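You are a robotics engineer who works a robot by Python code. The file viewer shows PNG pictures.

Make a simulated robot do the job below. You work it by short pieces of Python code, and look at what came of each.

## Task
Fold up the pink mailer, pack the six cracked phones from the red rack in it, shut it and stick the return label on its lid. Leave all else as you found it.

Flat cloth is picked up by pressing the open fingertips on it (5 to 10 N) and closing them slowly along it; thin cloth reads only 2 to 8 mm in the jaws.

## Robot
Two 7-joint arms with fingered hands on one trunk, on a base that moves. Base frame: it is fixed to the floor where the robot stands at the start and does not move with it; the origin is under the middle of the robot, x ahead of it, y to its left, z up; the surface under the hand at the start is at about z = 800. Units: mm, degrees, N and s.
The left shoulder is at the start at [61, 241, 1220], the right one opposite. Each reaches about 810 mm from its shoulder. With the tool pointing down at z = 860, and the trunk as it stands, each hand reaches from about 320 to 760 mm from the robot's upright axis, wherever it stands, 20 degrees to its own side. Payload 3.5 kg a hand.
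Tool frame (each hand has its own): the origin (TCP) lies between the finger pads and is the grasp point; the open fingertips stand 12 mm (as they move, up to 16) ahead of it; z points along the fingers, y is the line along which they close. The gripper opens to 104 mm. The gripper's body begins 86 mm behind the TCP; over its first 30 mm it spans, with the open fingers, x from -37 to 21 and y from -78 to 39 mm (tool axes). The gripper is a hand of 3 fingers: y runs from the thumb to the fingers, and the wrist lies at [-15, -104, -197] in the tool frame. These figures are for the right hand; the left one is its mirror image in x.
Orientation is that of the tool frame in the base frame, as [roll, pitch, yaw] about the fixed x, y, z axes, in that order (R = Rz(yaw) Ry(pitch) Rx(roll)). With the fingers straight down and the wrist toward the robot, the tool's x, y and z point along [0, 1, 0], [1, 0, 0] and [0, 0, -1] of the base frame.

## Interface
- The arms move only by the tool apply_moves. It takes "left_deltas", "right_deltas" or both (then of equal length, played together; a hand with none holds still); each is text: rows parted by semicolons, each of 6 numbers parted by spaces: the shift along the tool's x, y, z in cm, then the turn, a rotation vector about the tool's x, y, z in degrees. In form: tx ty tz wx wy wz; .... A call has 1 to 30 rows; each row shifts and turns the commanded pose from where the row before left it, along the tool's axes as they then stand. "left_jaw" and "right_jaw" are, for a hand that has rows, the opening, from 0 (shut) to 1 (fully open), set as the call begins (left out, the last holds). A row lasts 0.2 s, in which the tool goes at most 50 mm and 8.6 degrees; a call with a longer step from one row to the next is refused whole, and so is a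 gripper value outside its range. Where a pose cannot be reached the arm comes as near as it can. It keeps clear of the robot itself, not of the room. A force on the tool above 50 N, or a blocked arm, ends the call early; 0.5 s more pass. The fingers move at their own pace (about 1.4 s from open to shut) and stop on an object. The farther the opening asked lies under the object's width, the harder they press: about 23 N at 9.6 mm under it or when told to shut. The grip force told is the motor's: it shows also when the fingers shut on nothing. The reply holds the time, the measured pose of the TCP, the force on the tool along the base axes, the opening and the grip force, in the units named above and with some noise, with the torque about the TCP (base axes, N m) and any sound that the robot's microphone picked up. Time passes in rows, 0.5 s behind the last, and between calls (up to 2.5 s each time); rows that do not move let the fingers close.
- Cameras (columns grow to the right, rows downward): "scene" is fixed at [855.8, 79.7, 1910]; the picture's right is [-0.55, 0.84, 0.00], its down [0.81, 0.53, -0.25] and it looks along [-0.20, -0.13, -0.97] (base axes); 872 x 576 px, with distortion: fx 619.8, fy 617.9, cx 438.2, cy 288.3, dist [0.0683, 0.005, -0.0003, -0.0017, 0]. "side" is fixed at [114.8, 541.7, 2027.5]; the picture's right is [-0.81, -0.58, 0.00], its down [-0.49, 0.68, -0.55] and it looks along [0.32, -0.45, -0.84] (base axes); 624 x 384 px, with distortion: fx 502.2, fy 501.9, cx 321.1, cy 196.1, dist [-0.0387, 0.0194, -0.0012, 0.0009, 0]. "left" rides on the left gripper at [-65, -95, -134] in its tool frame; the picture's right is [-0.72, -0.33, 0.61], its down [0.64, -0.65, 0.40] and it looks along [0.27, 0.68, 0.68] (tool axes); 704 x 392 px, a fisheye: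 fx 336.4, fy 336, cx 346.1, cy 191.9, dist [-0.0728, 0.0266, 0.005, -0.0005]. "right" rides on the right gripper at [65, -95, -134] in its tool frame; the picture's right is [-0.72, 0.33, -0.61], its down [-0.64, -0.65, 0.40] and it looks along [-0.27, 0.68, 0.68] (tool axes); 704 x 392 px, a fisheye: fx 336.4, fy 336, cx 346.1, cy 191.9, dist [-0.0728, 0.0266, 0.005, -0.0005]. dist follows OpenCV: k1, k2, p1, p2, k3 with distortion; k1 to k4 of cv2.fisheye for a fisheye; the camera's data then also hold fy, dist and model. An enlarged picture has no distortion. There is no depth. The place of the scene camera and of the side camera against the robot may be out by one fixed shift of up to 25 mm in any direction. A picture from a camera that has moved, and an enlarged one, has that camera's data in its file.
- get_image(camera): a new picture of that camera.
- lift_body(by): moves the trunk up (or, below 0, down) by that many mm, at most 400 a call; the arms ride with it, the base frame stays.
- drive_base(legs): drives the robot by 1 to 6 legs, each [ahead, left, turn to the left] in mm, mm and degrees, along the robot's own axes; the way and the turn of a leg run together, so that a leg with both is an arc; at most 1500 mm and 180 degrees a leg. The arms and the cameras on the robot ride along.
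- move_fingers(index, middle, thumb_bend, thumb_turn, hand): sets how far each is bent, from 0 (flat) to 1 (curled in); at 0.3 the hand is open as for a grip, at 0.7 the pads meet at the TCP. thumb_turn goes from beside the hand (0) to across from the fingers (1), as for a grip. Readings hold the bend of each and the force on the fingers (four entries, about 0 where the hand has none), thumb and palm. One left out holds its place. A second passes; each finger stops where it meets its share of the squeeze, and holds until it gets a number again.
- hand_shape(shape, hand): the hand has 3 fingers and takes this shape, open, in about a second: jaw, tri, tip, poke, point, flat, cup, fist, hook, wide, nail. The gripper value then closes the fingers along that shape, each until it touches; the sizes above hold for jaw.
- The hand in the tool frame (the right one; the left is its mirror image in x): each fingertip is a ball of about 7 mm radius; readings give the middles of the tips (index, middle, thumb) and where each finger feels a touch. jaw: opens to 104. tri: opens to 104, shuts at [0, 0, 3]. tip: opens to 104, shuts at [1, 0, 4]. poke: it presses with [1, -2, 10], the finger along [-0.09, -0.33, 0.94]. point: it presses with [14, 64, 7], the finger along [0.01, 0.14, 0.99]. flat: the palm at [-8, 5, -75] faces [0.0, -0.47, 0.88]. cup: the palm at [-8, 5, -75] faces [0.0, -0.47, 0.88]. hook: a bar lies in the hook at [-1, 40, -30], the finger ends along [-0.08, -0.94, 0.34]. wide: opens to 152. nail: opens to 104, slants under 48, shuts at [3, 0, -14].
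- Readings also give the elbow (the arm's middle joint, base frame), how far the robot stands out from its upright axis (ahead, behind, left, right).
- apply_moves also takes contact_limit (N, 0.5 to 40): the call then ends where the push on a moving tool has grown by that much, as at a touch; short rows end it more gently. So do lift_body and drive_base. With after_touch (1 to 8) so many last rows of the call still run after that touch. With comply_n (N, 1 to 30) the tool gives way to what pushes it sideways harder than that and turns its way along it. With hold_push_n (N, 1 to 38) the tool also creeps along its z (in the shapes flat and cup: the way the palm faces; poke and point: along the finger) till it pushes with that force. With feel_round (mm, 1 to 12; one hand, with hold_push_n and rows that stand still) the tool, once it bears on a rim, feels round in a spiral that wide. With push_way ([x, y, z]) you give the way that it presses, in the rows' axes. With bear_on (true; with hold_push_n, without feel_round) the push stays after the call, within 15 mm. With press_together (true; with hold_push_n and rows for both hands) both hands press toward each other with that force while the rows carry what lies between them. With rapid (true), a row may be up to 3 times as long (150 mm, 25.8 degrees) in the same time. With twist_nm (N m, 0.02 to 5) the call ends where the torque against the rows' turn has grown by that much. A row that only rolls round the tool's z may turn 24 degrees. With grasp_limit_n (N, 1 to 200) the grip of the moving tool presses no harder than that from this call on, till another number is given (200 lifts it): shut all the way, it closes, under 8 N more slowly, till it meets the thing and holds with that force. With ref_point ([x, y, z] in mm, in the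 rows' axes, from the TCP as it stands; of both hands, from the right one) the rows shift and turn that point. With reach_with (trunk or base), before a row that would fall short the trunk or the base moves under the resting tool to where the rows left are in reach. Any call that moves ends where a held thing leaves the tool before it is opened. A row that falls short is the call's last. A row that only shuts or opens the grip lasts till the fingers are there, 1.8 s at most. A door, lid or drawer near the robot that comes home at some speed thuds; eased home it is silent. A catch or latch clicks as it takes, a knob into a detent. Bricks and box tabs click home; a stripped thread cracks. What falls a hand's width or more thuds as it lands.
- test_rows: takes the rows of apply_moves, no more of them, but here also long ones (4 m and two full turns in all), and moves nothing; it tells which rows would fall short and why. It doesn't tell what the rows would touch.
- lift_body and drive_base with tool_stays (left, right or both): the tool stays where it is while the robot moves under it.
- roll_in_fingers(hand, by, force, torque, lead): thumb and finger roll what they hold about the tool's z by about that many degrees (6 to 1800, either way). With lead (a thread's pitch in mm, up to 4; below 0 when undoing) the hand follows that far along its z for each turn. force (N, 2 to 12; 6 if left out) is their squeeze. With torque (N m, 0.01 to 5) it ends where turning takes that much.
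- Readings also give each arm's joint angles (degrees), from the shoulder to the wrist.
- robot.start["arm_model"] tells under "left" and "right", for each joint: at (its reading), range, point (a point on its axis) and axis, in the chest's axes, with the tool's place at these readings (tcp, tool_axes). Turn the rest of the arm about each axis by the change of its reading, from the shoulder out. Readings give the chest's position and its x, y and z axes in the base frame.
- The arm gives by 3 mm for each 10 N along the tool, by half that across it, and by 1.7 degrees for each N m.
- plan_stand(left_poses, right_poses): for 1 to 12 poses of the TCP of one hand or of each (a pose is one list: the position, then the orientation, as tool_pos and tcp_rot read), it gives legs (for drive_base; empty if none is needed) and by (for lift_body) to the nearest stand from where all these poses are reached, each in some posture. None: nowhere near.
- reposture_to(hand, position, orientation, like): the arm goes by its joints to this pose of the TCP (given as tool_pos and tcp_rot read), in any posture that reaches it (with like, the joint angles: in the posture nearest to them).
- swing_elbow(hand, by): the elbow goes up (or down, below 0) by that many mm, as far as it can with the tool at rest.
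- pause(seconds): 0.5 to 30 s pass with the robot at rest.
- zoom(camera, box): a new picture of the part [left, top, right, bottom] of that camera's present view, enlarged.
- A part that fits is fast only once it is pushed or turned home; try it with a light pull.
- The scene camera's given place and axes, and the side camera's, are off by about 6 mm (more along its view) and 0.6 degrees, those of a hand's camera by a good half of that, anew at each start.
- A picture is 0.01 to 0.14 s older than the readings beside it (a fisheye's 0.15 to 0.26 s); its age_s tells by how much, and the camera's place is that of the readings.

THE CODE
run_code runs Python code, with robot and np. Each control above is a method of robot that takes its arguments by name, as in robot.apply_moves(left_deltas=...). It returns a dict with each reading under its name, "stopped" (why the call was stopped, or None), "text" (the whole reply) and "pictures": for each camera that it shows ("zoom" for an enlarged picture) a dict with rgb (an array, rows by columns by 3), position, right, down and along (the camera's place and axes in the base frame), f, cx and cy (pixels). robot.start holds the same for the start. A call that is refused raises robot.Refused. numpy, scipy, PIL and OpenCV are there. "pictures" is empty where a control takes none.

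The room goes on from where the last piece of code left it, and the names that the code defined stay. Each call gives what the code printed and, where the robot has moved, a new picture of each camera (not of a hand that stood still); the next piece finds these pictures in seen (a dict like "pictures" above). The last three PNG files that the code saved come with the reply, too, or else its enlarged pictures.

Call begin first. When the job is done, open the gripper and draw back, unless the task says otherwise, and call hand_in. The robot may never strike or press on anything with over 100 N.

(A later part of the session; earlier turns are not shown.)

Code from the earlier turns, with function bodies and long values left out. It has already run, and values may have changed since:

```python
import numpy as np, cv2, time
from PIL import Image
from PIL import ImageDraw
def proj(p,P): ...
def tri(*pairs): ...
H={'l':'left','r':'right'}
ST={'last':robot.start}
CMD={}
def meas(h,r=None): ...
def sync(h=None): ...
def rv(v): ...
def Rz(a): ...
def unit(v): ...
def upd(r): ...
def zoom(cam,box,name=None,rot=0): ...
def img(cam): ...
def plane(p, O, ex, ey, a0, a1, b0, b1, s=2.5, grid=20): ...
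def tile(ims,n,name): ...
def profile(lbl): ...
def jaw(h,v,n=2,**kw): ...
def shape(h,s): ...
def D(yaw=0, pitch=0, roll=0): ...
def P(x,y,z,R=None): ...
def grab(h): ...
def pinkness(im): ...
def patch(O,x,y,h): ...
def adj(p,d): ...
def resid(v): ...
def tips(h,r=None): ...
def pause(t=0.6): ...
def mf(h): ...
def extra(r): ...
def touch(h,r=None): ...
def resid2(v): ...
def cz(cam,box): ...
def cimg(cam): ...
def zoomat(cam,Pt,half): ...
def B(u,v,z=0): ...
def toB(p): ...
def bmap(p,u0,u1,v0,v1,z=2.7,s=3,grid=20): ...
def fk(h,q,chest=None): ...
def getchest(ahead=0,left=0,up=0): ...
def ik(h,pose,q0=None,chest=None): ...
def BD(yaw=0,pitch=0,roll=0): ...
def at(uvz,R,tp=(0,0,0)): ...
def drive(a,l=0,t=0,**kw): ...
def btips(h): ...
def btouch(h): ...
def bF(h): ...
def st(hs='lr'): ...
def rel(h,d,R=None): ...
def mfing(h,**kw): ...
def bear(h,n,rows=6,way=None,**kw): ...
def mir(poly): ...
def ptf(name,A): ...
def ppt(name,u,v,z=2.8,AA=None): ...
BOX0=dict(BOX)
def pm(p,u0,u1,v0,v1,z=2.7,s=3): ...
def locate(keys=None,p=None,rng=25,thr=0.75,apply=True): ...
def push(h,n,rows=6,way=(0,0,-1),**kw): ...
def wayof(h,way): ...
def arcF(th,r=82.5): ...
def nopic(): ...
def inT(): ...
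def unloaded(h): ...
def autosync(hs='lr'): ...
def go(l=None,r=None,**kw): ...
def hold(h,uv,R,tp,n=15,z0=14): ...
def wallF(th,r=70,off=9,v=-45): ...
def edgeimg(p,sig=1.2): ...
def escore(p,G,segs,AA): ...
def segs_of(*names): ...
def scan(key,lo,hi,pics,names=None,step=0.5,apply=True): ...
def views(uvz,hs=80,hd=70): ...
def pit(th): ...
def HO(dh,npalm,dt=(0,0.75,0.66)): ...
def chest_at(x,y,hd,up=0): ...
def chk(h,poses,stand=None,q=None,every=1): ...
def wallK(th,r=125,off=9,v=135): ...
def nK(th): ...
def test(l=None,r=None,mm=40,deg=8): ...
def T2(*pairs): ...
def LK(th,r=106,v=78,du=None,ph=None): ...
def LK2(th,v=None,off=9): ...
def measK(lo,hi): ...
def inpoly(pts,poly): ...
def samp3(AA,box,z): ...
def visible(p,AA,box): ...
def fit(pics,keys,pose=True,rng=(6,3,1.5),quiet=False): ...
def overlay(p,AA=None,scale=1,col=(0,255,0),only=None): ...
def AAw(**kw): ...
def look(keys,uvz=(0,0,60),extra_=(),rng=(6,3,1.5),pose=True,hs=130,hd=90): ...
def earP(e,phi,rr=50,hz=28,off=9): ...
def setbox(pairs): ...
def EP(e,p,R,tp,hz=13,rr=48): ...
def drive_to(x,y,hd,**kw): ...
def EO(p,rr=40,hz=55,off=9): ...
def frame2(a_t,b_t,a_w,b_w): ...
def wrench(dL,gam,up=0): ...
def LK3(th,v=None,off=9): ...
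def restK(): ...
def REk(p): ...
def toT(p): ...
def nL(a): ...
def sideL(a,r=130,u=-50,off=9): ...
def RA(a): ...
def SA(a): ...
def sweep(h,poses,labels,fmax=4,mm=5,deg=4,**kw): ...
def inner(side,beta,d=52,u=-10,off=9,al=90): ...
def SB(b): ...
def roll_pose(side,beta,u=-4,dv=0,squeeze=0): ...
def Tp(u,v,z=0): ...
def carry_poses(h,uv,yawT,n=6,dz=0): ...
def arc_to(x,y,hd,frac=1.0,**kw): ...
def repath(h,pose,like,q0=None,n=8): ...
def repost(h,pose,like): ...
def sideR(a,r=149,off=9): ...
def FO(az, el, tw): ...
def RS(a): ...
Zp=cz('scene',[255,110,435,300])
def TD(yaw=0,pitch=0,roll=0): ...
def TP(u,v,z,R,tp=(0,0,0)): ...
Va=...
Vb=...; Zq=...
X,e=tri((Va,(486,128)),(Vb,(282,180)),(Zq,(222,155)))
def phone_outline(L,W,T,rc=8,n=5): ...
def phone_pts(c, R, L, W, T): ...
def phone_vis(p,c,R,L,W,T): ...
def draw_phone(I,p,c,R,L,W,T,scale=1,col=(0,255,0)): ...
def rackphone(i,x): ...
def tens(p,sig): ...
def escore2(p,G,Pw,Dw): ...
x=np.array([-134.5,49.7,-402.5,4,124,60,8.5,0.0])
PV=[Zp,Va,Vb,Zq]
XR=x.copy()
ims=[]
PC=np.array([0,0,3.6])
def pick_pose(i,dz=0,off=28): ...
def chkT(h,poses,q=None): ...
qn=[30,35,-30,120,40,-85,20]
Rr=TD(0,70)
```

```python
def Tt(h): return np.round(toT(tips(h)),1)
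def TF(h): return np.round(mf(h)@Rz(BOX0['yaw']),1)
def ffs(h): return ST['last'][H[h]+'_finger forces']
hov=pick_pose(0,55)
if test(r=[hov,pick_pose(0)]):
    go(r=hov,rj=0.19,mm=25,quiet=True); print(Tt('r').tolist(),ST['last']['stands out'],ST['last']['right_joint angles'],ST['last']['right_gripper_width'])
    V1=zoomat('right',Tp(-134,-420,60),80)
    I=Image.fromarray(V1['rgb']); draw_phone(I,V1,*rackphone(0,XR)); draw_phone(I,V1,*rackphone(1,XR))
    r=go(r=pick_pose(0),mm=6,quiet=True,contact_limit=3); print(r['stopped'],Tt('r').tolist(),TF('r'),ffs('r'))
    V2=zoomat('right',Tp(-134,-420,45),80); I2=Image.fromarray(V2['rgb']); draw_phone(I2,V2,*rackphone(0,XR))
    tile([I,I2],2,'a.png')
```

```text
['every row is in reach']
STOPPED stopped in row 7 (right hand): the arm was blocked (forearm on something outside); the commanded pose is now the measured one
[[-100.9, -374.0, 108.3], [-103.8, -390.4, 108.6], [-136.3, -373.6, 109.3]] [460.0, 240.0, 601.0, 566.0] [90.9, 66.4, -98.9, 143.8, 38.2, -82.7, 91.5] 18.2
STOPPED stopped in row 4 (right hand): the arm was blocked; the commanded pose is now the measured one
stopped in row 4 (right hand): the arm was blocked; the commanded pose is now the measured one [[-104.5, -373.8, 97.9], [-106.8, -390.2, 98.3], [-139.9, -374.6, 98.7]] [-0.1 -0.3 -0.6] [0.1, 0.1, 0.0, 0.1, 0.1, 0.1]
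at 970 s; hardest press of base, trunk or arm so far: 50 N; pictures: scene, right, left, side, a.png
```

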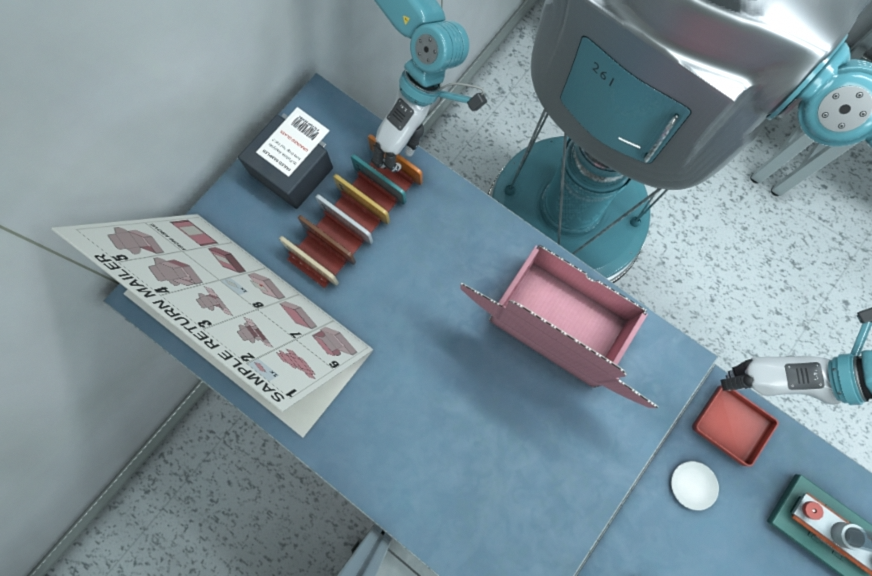

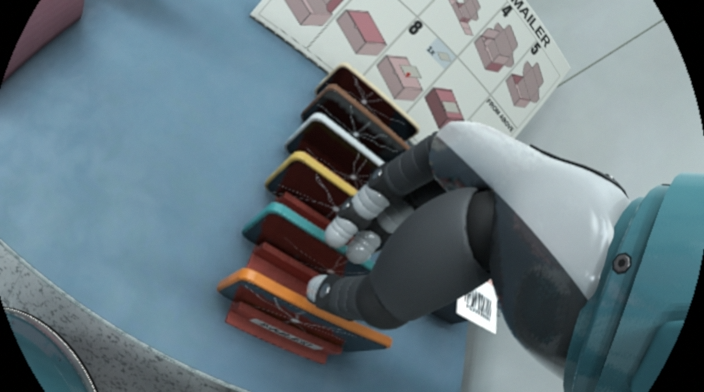

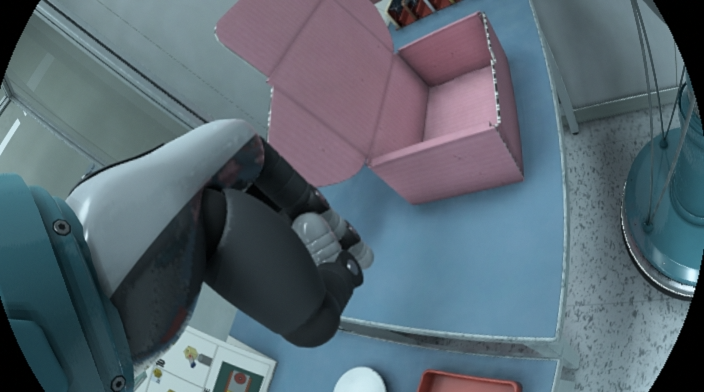

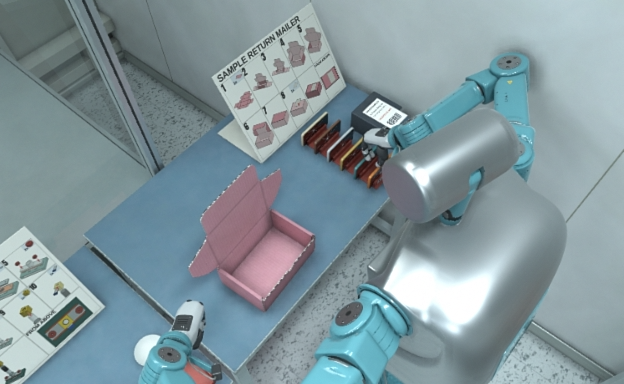

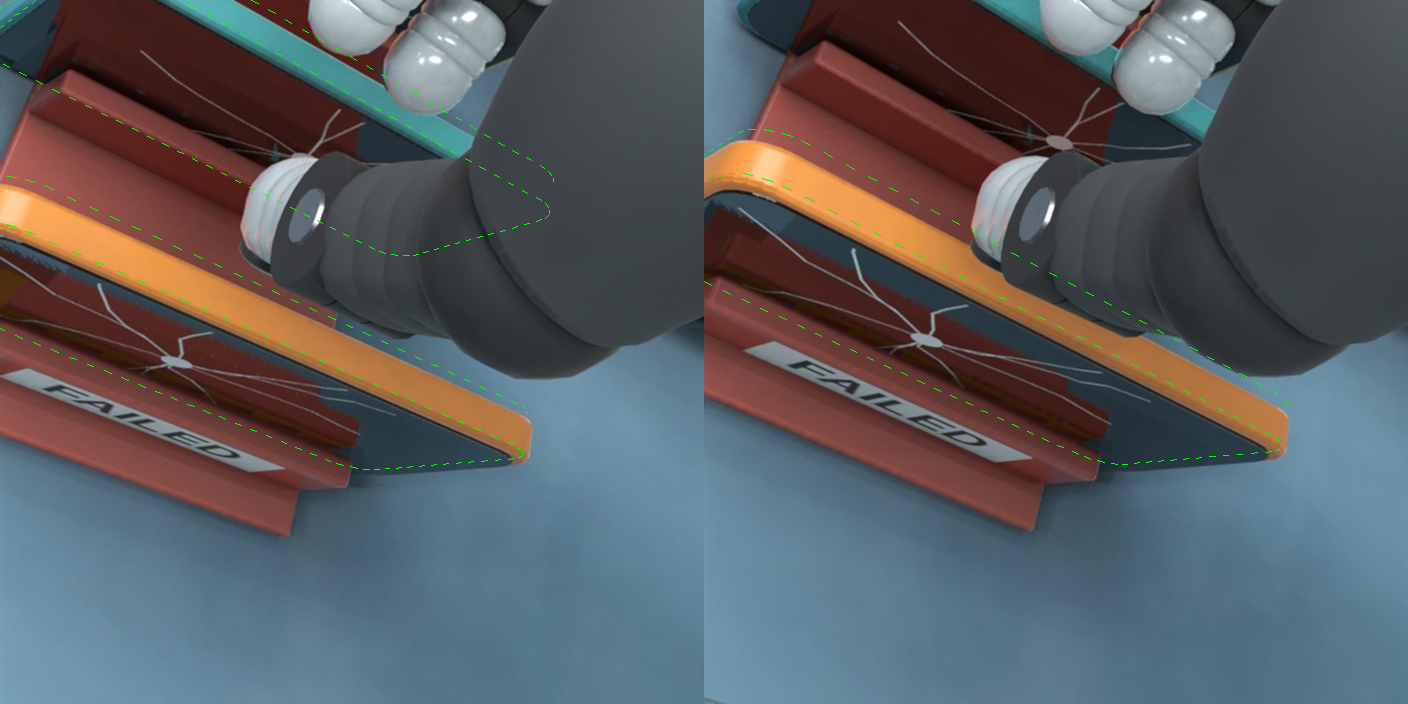

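```python
print(ST['last']['right_elbow'],ST['last']['stands out'],ST['last']['robot x, y, heading'],np.round(toT(ST['last']['right_elbow'])))
EW=np.array(ST['last']['right_elbow'])
sync('r'); p,R=CMD['r']
r=go(r=(p+Rz(BOX0['yaw'])@[20,60,10],R),mm=8,quiet=True); print(r['stopped'],r['right_elbow'],r['stands out'],r['right_joint angles'])
# self-motion at this pose, by my own model: where does the elbow go on its way down?
ch=getchest(); q=np.array(ST['last']['right_joint angles']); 
sh=fk('r',q,ch)[2]; S_,E_,W_=sh[1],sh[3],sh[5]; ax=unit(W_-S_)
for a in range(-90,91,15): print(a,np.round(S_+rv(ax*a)@(E_-S_)))
```

```text
[253.7, -482.5, 1144.7] [457.0, 240.0, 605.0, 567.0] [95.6, 46.5, -6.0] [-323. -636.  345.]
STOPPED stopped in row 1 (right hand): the arm was blocked (forearm on something outside); the commanded pose is now the measured one
stopped in row 1 (right hand): the arm was blocked (forearm on something outside); the commanded pose is now the measured one [267.0, -477.3, 1139.3] [458.0, 240.0, 599.0, 565.0] [88.2, 64.9, -99.6, 143.8, 34.5, -82.1, 91.6]
-90 [ 373. -205. 1375.]
-75 [ 366. -274. 1370.]
-60 [ 354. -338. 1349.]
-45 [ 337. -395. 1313.]
-30 [ 316. -439. 1263.]
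-15 [ 293. -467. 1205.]
0 [ 269. -479. 1140.]
15 [ 247. -472. 1075.]
30 [ 227. -448. 1014.]
45 [ 211. -408.  959.]
60 [ 200. -355.  916.]
75 [ 195. -292.  888.]
90 [ 196. -224.  875.]
at 971 s; hardest press of base, trunk or arm so far: 50 N; pictures: scene, right, left, side
```

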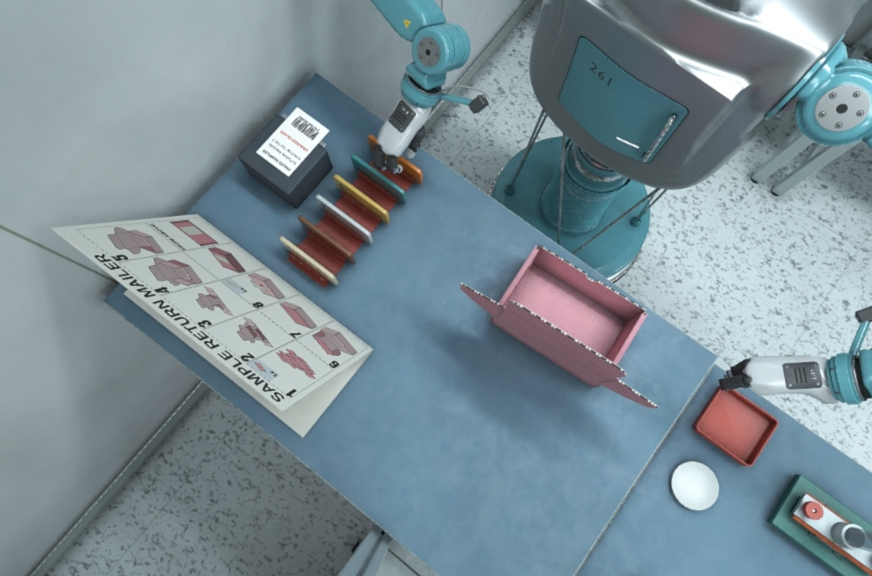

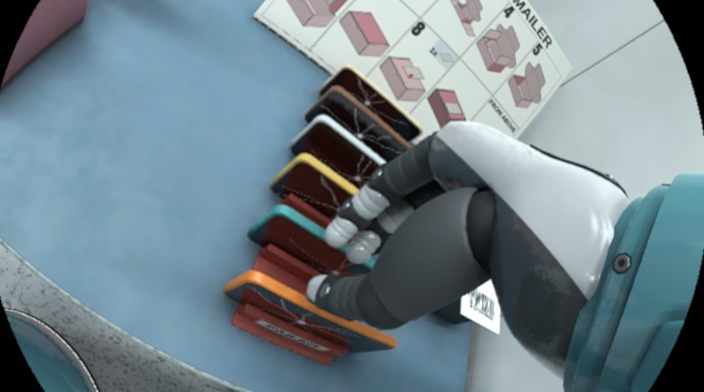

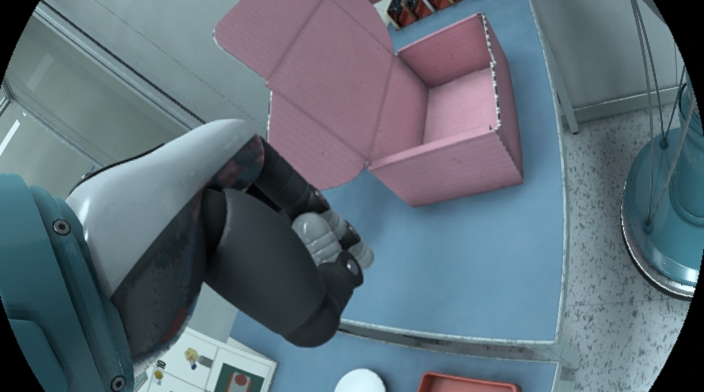

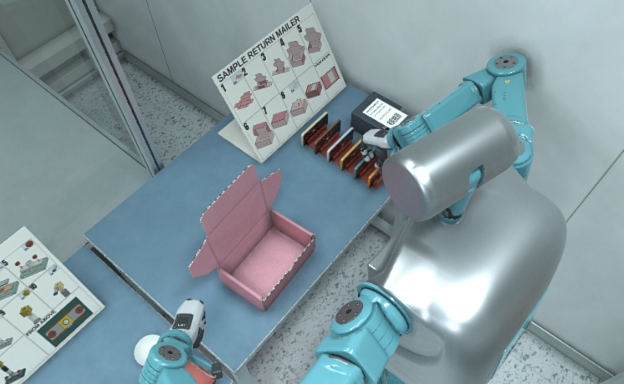

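```python
r=upd(robot.drive_base(legs=[[-3,55,0]])); sync(); print(r['stopped'],extra(r),r['robot x, y, heading'],r['right_elbow'],r['stands out'],Tt('r').tolist())
```

```text
None ['hardest press of base, trunk or arm so far: 50 N', 'stops so far: 3'] [99.2, 96.4, -6.2] [272.7, -419.4, 1141.0] [457.0, 240.0, 601.0, 563.0] [[-103.4, -308.2, 95.3], [-105.7, -324.7, 95.6], [-138.8, -309.1, 96.1]]
at 972 s; hardest press of base, trunk or arm so far: 50 N; pictures: scene, right, left, side
```

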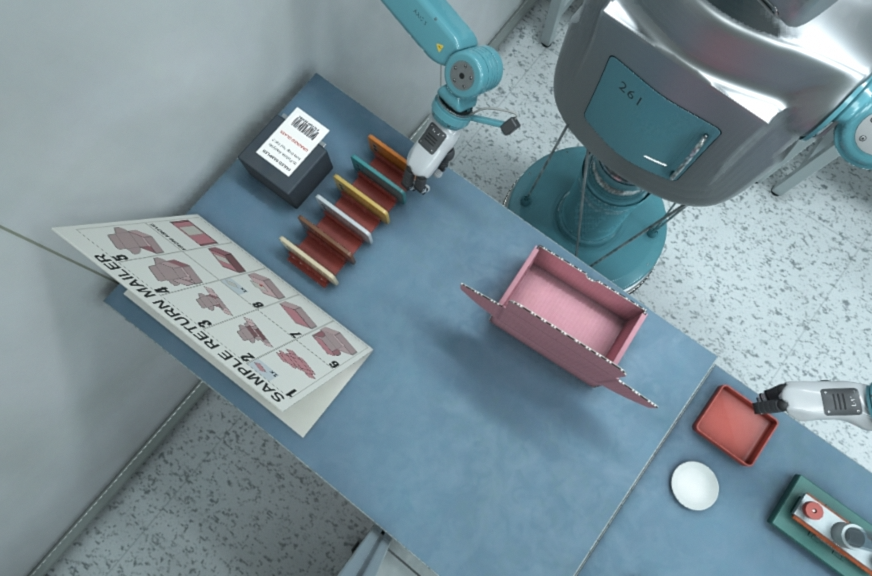

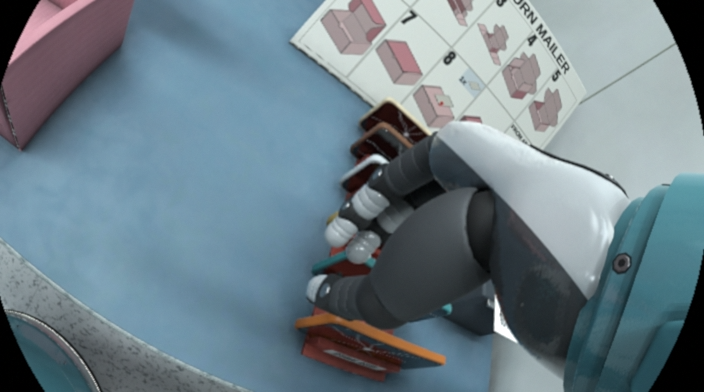

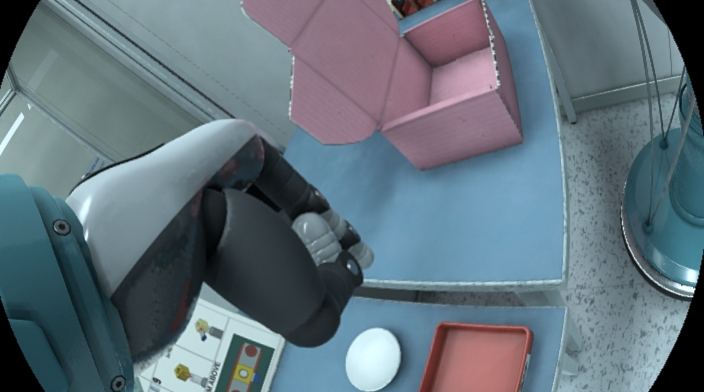

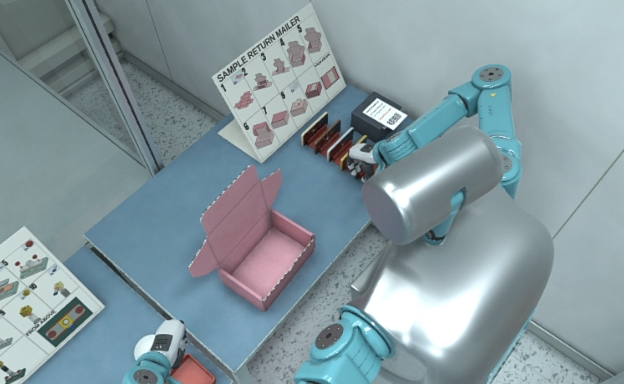

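```python
ch=getchest(); q=np.array(ST['last']['right_joint angles']); sh=fk('r',q,ch)[2]
print('shoulder T',np.round(toT(sh[1])),'upper arm',np.linalg.norm(sh[3]-sh[1]),'-> farthest elbow v',toT(sh[1])[1]-np.linalg.norm(sh[3]-sh[1]),'(touched at -634)')
if '_go0' not in globals(): _go0=go
def go(l=None,r=None,soft=False,**kw):
    res=_go0(l=l,r=r,**kw); s=res['stopped']
    if s and not soft and ('blocked' in s or ('contact_limit' not in kw and 'left the tool' not in s)): raise RuntimeError('halt: '+s)
    return res
r=upd(robot.swing_elbow(hand='right',by=-200)); sync('r'); print(r['stopped'],extra(r),np.round(toT(r['right_elbow'])),r['right_joint angles'],r['stands out'])
chkT('r',[pick_pose(0,55),pick_pose(0),pick_pose(2),pick_pose(5),pick_pose(5,70),TP(-110,-250,135,TD(90,45),PC)])
chkT('l',[TP(-150,-230,130,TD(-90,45),PC),at((0,0,130),BD(0),PC),at((0,0,10),BD(0),PC)],q=qn)
```

```text
shoulder T [-449. -308.  374.] upper arm 302.94421606652594 -> farthest elbow v -610.5442160665259 (touched at -634)
None ['hardest press of base, trunk or arm so far: 50 N', 'stops so far: 3'] [-380. -488.  140.] [21.0, 38.0, -21.5, 143.8, 19.5, -105.7, 47.6] [457.0, 240.0, 600.0, 490.0]
r [-135 -432   99] err 0 0 q [ -2  42  18 138  42 -89  18] elbow [-471 -514  153] wrist [-239 -448  296]
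r [-135 -432   44] err 0 0 q [ -8  37  15 133  36 -79  14] elbow [-496 -495  140] wrist [-239 -448  241]
r [ -36 -432   44] err 0 0 q [ 16  35   2 114  32 -81  10] elbow [-395 -482  132] wrist [-140 -447  241]
r [ 114 -431   44] err 0 0 q [ 46  24 -10  74  27 -73   0] elbow [-262 -434  172] wrist [   9 -447  241]
r [ 114 -431  114] err 0 0 q [ 52  26  -9  79  28 -83   2] elbow [-245 -442  195] wrist [   9 -447  311]
r [-110 -252  138] err 0 0 q [  26   10   19   98   96 -112  -63] elbow [-337 -371  100] wrist [ -95 -466  203]
l [-150 -228  132] err 0 0 q [ 27   4 -39 107  72 -55 -48] elbow [-318  170   93] wrist [-135  -14  198]
l [-80  21 134] err 0 0 q [  62   28  -63  132   28 -115   79] elbow [-197  283  217] wrist [-185   28  331]
l [-80  21  14] err 0 0 q [ 51  32 -74 123  13 -97  82] elbow [-239  301  178] wrist [-185   28  211]
at 974 s; hardest press of base, trunk or arm so far: 50 N; pictures: scene, side
```

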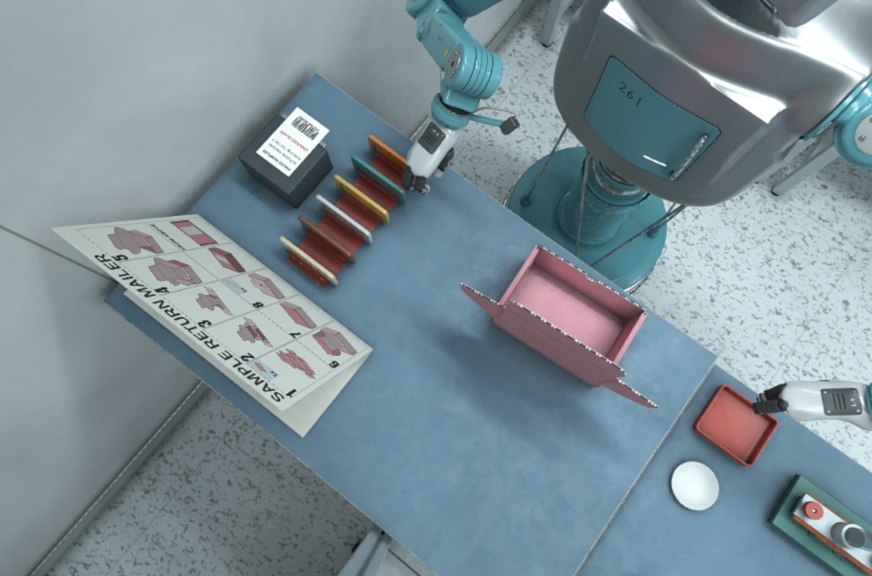

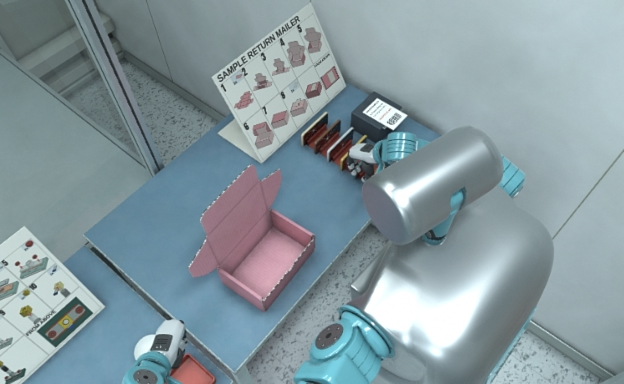

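```python
XR[0]-=1.0
hov=pick_pose(0,55)
if test(r=[hov,pick_pose(0)]):
    go(r=hov,rj=0.2,mm=20,quiet=True); print(Tt('r').tolist(),np.round(toT(ST['last']['right_elbow'])),ST['last']['right_joint angles'],ST['last']['right_gripper_width'])
    V1=zoomat('right',Tp(-134,-420,60),80)
    I=Image.fromarray(V1['rgb']); draw_phone(I,V1,*rackphone(0,XR)); draw_phone(I,V1,*rackphone(1,XR))
    r=go(r=pick_pose(0),mm=6,quiet=True,contact_limit=3); print(r['stopped'],Tt('r').tolist(),TF('r'),ffs('r'))
    V2=zoomat('right',Tp(-134,-420,45),80); I2=Image.fromarray(V2['rgb']); draw_phone(I2,V2,*rackphone(0,XR))
    tile([I,I2],2,'a.png')
```

```text
['every row is in reach']
[[-117.5, -426.7, 94.2], [-119.5, -443.6, 95.8], [-154.5, -433.1, 96.2]] [-480. -556.  201.] [-8.0, 54.1, 16.4, 138.2, 45.2, -79.8, 27.8] 19.0
None [[-118.5, -428.3, 40.9], [-120.6, -445.2, 42.5], [-155.6, -434.6, 42.9]] [ 0.7  0.1 -0.1] [0.0, 0.0, 0.0, 0.0, 0.1, 0.0]
at 979 s; hardest press of base, trunk or arm so far: 50 N; pictures: scene, right, side, a.png
```

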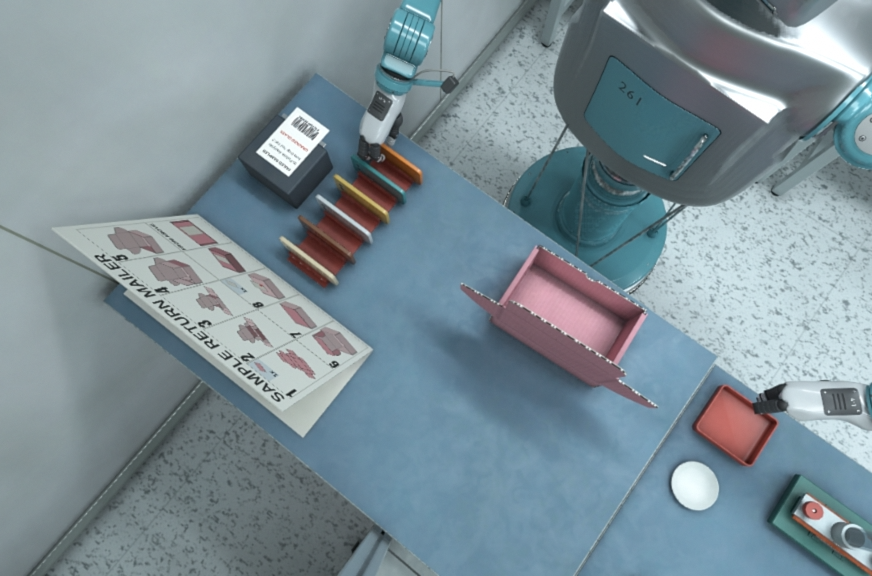

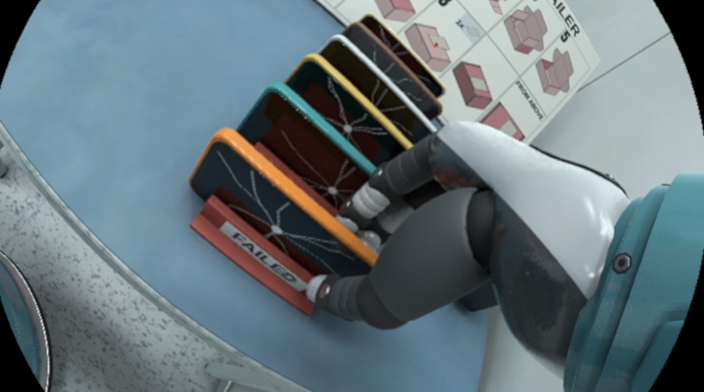

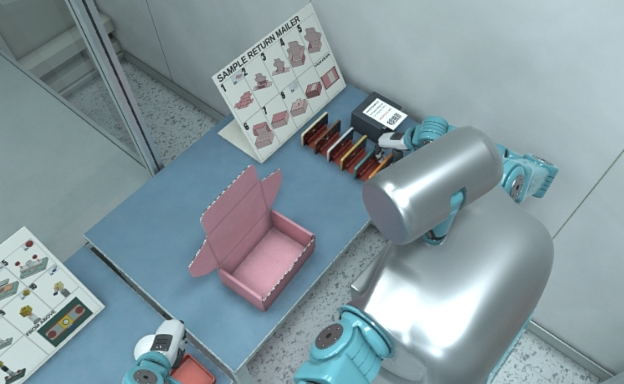

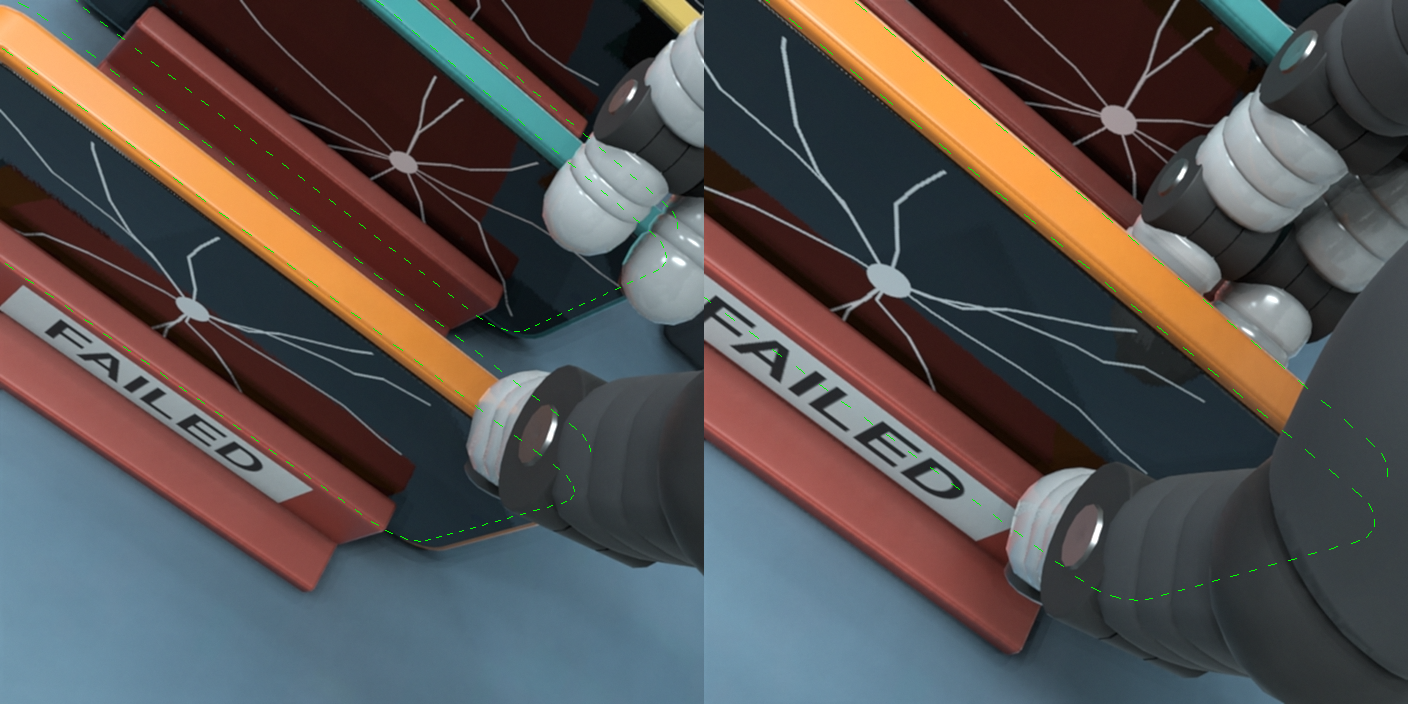

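```python
r=jaw('r',0.0,n=3,grasp_limit_n=20); print(ffs('r'),ST['last']['right_gripper_width'],TF('r'),ST['last']['right_fingertips'],ST['last']['right_touch'])
p,R=CMD['r']
r=go(r=(p+[0,0,24],R),mm=5,quiet=True); print(r['stopped'],ffs('r'),TF('r'))
r=go(r=(p+[0,0,78],R),mm=12,quiet=True); print(r['stopped'],ffs('r'),TF('r'),ST['last']['right_torque'])
pause(1.0); print(TF('r'),ST['last']['right_torque'],ST['last']['right_fingertips'])
# phone pose in the right tool frame (nominal)
c,Rp_,L_,W_,T_=rackphone(0,XR); pp,Rr=pick_pose(0)
HOLD={'c':Rr.T@(c-pp),'R':Rr.T@Rp_}; print(HOLD)
def held(h='r'):
    p,R=meas(h); return (p+R@HOLD['c'],R@HOLD['R'],L_,W_,T_)
V1=zoomat('right',held()[0],130); I=Image.fromarray(V1['rgb']); draw_phone(I,V1,*held())
V2=zoomat('scene',held()[0],45); I2=Image.fromarray(V2['rgb']); draw_phone(I2,V2,*held())
tile([I,I2],2,'a.png')
```

```text
[13.6, 7.0, 0.1, 0.1, 18.4, 0.1] 2.0 [ 1.2 -0.1  0.3] [[8.8, 6.8, 3.8], [-10.8, 8.1, 4.0], [2.4, -10.2, 3.5]] [[9.0, 3.3, 4.0], [-10.9, 3.2, 5.3], [1.7, -4.3, 1.7]]
None [12.2, 6.4, 0.1, 0.1, 18.4, 0.1] [ 0.  0. -2.]
None [12.9, 5.9, 0.1, 0.1, 18.8, 0.1] [ 0.3 -0.3 -0.7] [-0.08, 0.01, 0.01]
[-0.1 -0.2 -1.6] [-0.03, 0.02, -0.03] [[7.1, 6.2, 4.1], [-10.4, 7.9, 4.8], [-0.8, -10.1, 3.0]]
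{'c': array([28. ,  0.6, 10.6]), 'R': array([[ 1.,  0.,  0.],
       [-0.,  0.,  1.],
       [-0., -1.,  0.]])}
at 985 s; hardest press of base, trunk or arm so far: 50 N; pictures: scene, right, side, a.png
```

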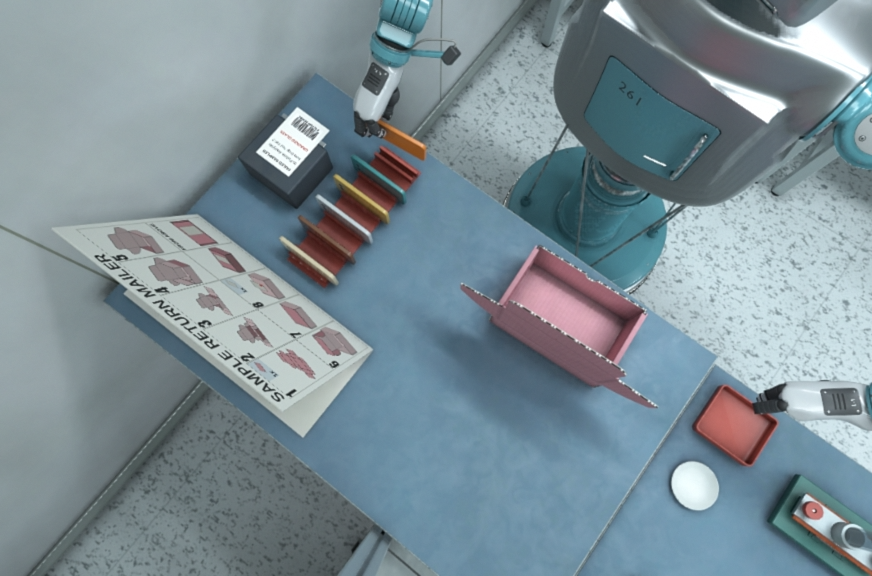

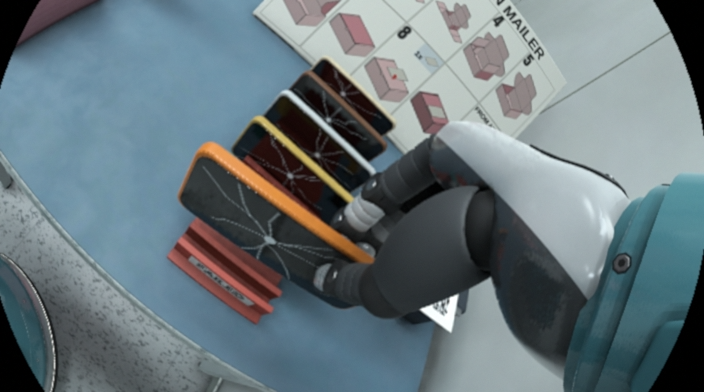

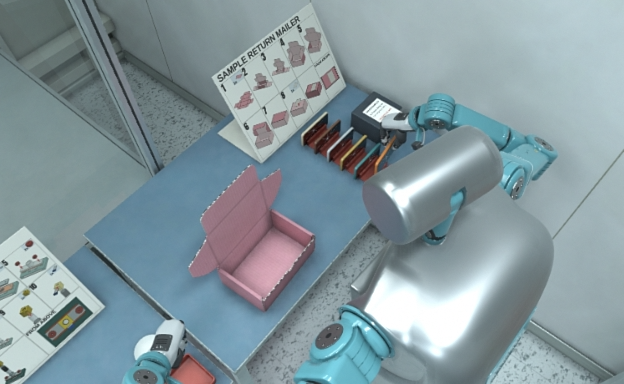

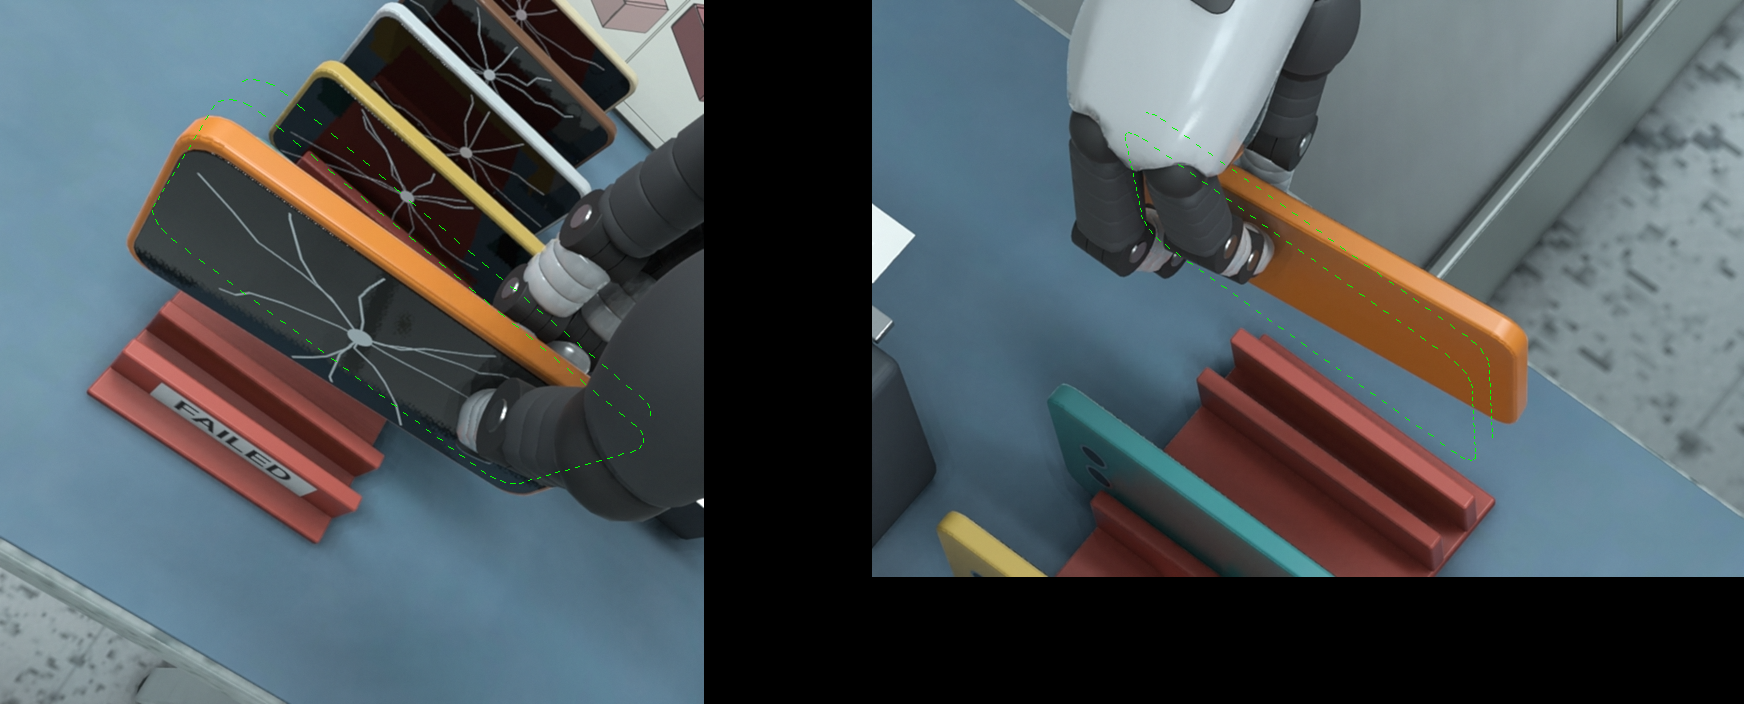

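```python
HO_R=TP(-90,-262,122,TD(90,45),PC)
mid=TP(-110,-340,125,TD(40,20),PC)
if test(r=[mid,HO_R]):
    r=go(r=[mid,HO_R],mm=15,deg=6,quiet=True); print(r['stopped'],ffs('r'),np.round(toT(r['right_elbow'])),r['right_joint angles'])
shape('l','jaw')
LW=[TP(-125,120,175,TD(-60,20),PC),TP(-135,-60,180,TD(-90,45),PC),TP(-135,-175,172,TD(-90,45),PC)]
if test(l=LW):
    r=go(l=LW,lj=0.78,mm=25,quiet=True); print(r['stopped'],np.round(toT(r['left_elbow'])),r['left_joint angles'],r['left_fingertips'],r['left_gripper_width'])
def hold_from_tips():
    f=np.array(ST['last']['right_fingertips']); a=np.degrees(np.arctan2(f[0,1]-f[1,1],f[0,0]-f[1,0])); y0=((f[0,1]+f[1,1])/2+f[2,1])/2
    Q=Rz(a); c,Rp_,L_,W_,T_=rackphone(0,XR); pp,Rr=pick_pose(0); c0=Rr.T@(c-pp); c0[1]=0
    HOLD['c']=Q@c0+[0,y0,0]; HOLD['R']=Q@Rr.T@Rp_; return a,y0
print(hold_from_tips())
def fit_phone(pics,c,R,dims,sigs=(3,1.5,0.7),prior=0.0008):
    x=np.zeros(6); ppm=[p['f']/np.linalg.norm(c-p['position']) for p in pics]
    def pose(x): return c+R@x[:3],R@rv(x[3:])
    for sg in sigs:
        Gs=[tens(p,max(0.8,sg*k*0.5)) for p,k in zip(pics,ppm)]; vis=[phone_vis(p,*pose(x),*dims) for p in pics]
        def sc(x):
            Pw,Dw,S,N=phone_pts(*pose(x),*dims); return sum(escore2(p,G,Pw[m],Dw[m])*np.sqrt(max(1,sg*k*0.5)) for p,G,m,k in zip(pics,Gs,vis,ppm))-prior*np.abs(x).sum()
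        for it in range(3):
            for i in (2,1,0,4,3,5):
                cs=np.linspace(-1,1,7)*sg*(1.0 if i<3 else 1.3); x[i]+=cs[int(np.argmax([sc(x+np.eye(6)[i]*d) for d in cs]))]
    print('phone fit',np.round(x,1)); return pose(x)
def phone_views(c): return [zoomat('right',c,130),zoomat('left',c,100),zoomat('scene',c,45),zoomat('side',c,35)]
def show_phone(Vs,ph,name='a.png'):
    ims=[]
    for p in Vs:
        I=Image.fromarray(p['rgb']); draw_phone(I,p,*ph); ims.append(I.resize((int(I.width*560/I.height),560)))
    tile(ims,2,name)
pause(0.5); ph=held(); Vs=phone_views(ph[0]); DIM=(120,60,7.8)
cF,RF=fit_phone(Vs,ph[0],ph[1],DIM); show_phone(Vs,(cF,RF,*DIM))
```

```text
['every row is in reach']
None [12.6, 6.9, 0.0, 0.0, 20.2, 0.0] [-349. -483.  147.] [27.4, 35.9, -9.1, 89.8, 119.3, -86.9, -76.4]
['every row is in reach']
None [-237.  287.  173.] [49.2, 28.6, -58.5, 114.6, 91.3, -32.8, -38.4] [[-5.9, 46.9, 3.4], [10.7, 47.3, 3.8], [0.1, -47.5, 2.7]] 80.8
(np.float64(-3.908544294459453), np.float64(-1.5750000000000002))
phone fit [-2.5 -5.2  0.7  1.6 -3.2 -8.1]
at 995 s; hardest press of base, trunk or arm so far: 50 N; pictures: scene, right, left, side, a.png
```

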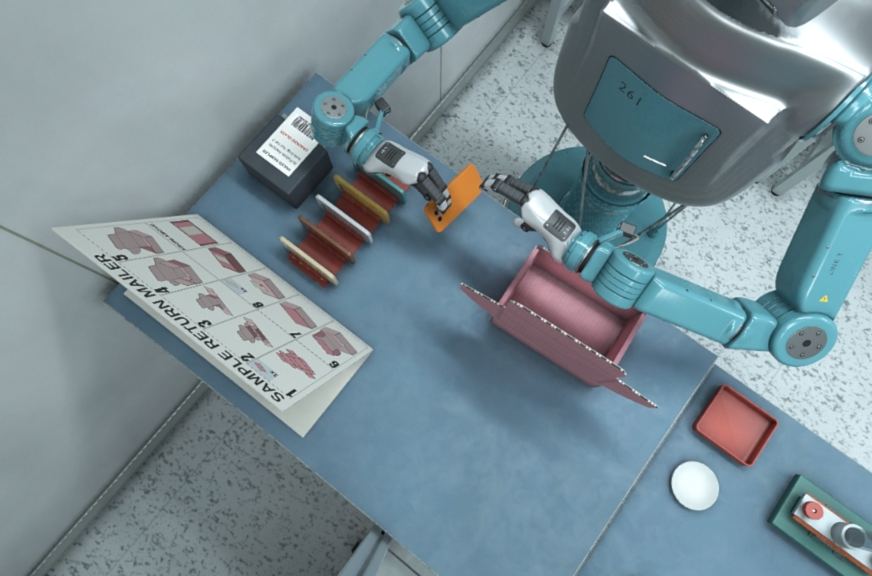

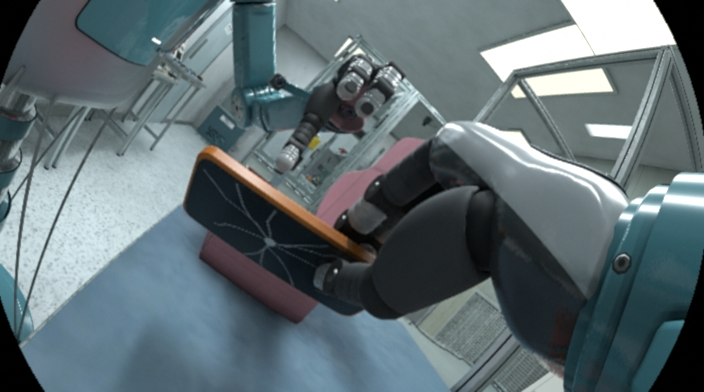

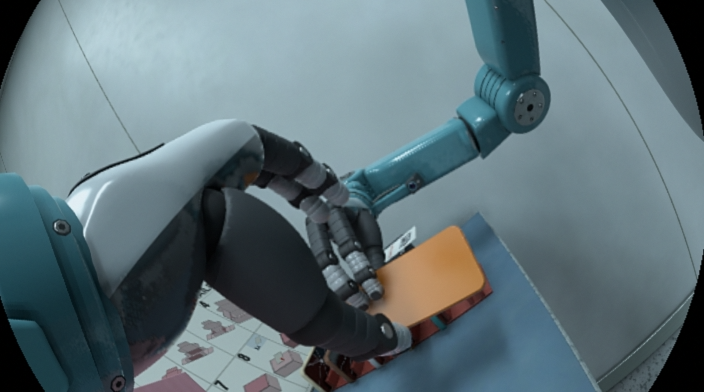

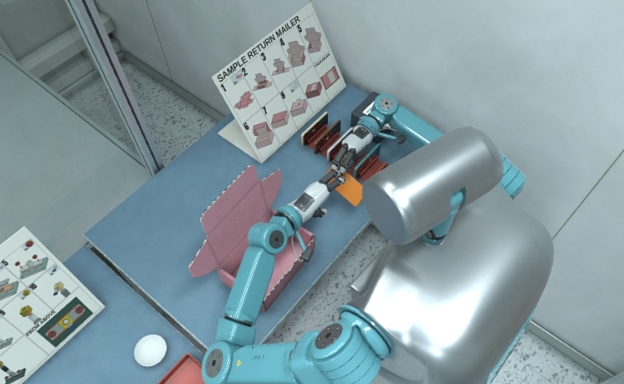

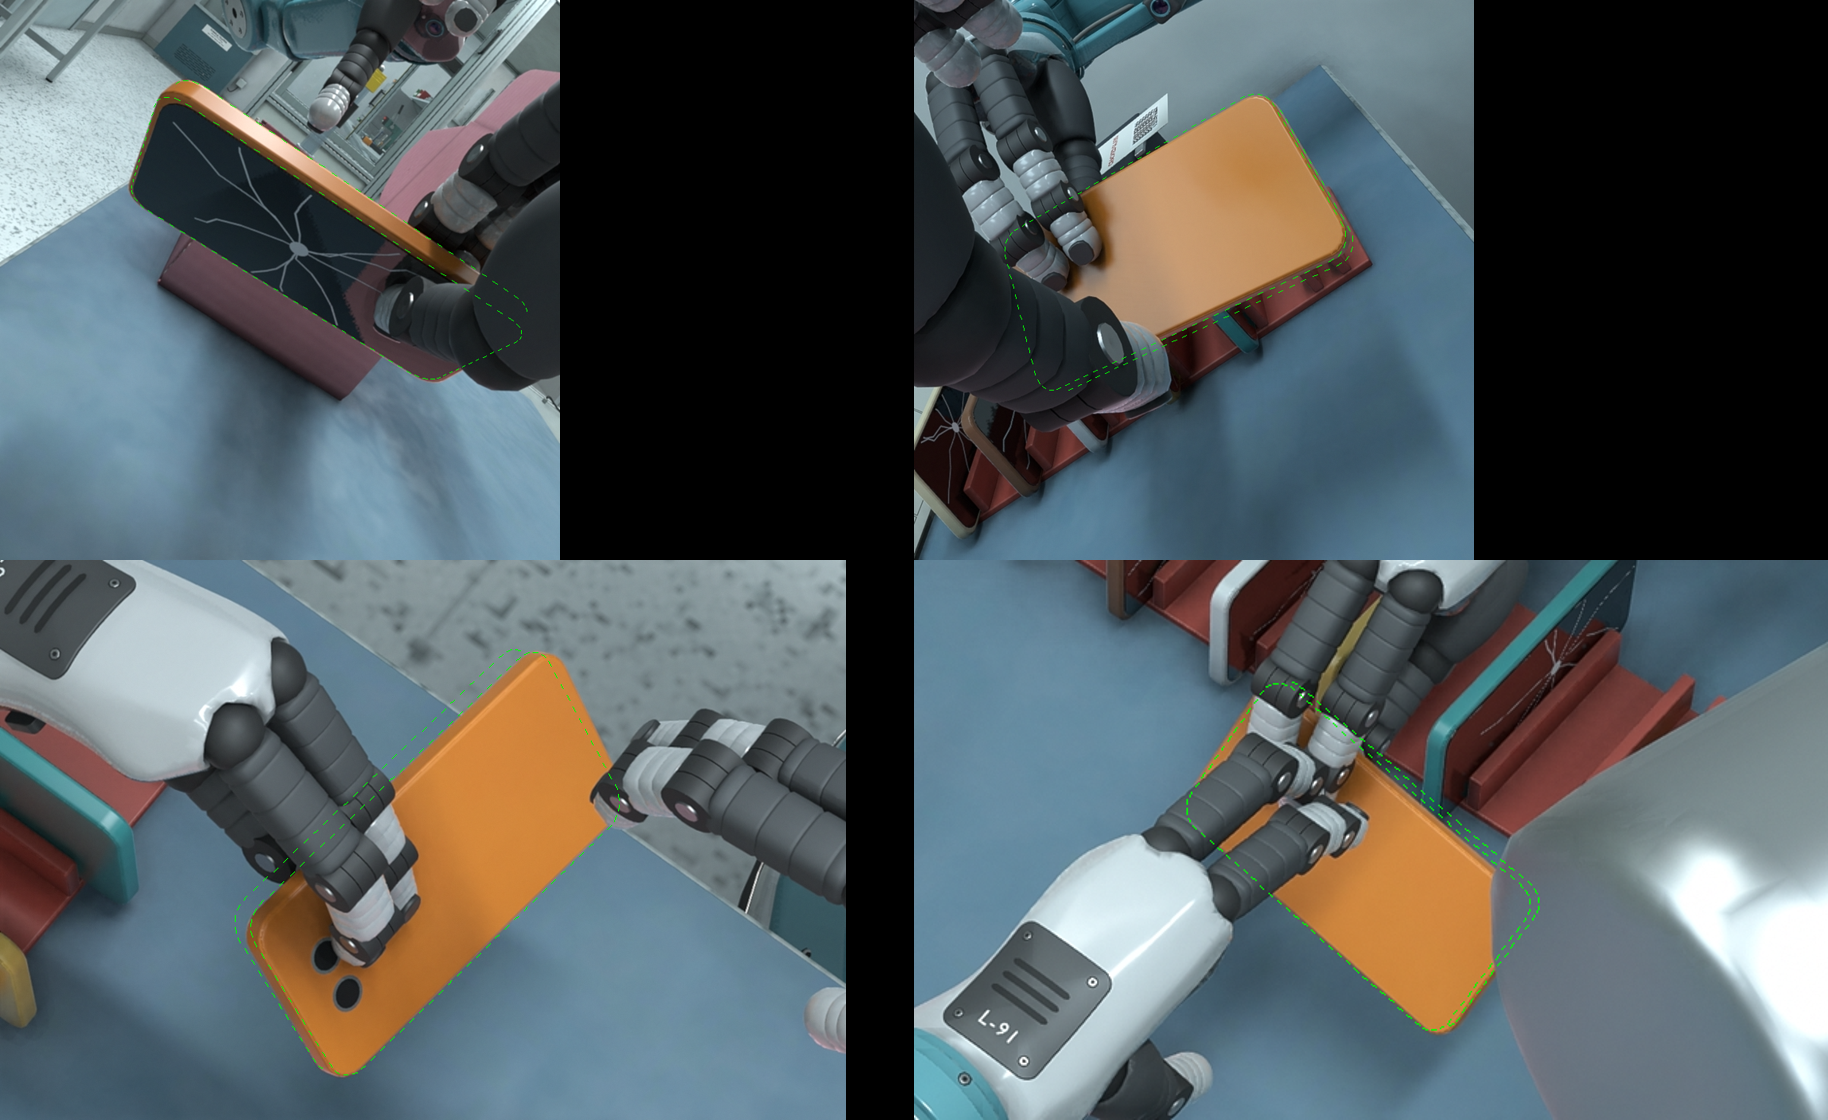

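```python
def left_grip(c,R,off=21,back=0,deep=1.5,dw=0):
    z=-R[:,2]; y=R[:,1]; Rl=np.stack([np.cross(y,z),y,z],1)
    return (c+R@[off,dw,back-deep]-Rl@np.array([1.0,0,3.4]),Rl)
RF2=RF@rv([0,0,-2.0]); cF2=cF+RF@[0,-1.5,0]
g0=left_grip(cF2,RF2,back=40); g1=left_grip(cF2,RF2)
if test(l=[g0,g1]):
    go(l=g0,mm=25,quiet=True)
    r=go(l=g1,mm=6,quiet=True,contact_limit=2.5); print(r['stopped'],ffs('l'),TF('l'),ffs('r'),TF('r'))
    Vs=phone_views(cF2); cF,RF=fit_phone(Vs,cF2,RF2,(120,59,7.8),sigs=(2,1)); show_phone(Vs,(cF,RF,120,59,7.8))
    print('left tips in phone frame',np.round((tips('l')-cF)@RF,1).tolist()); print('right tips',np.round((tips('r')-cF)@RF,1).tolist())
```

```text
['every row is in reach']
None [0.0, 0.1, 0.1, 0.1, 0.0, 0.0] [-0.1 -0.2  0.8] [11.6, 6.5, 0.1, 0.1, 19.0, 0.1] [-1.3 -0.5 -0.9]
phone fit [-0.7  1.7 -0.  -0.  -0.   1.7]
left tips in phone frame [[30.0, 43.2, -0.6], [13.4, 44.0, -1.0], [21.5, -51.0, -0.1]]
right tips [[-21.1, 9.4, 8.8], [-37.0, 6.4, 9.7], [-26.7, 9.6, -8.4]]
at 998 s; hardest press of base, trunk or arm so far: 50 N; pictures: scene, left, side, a.png
```

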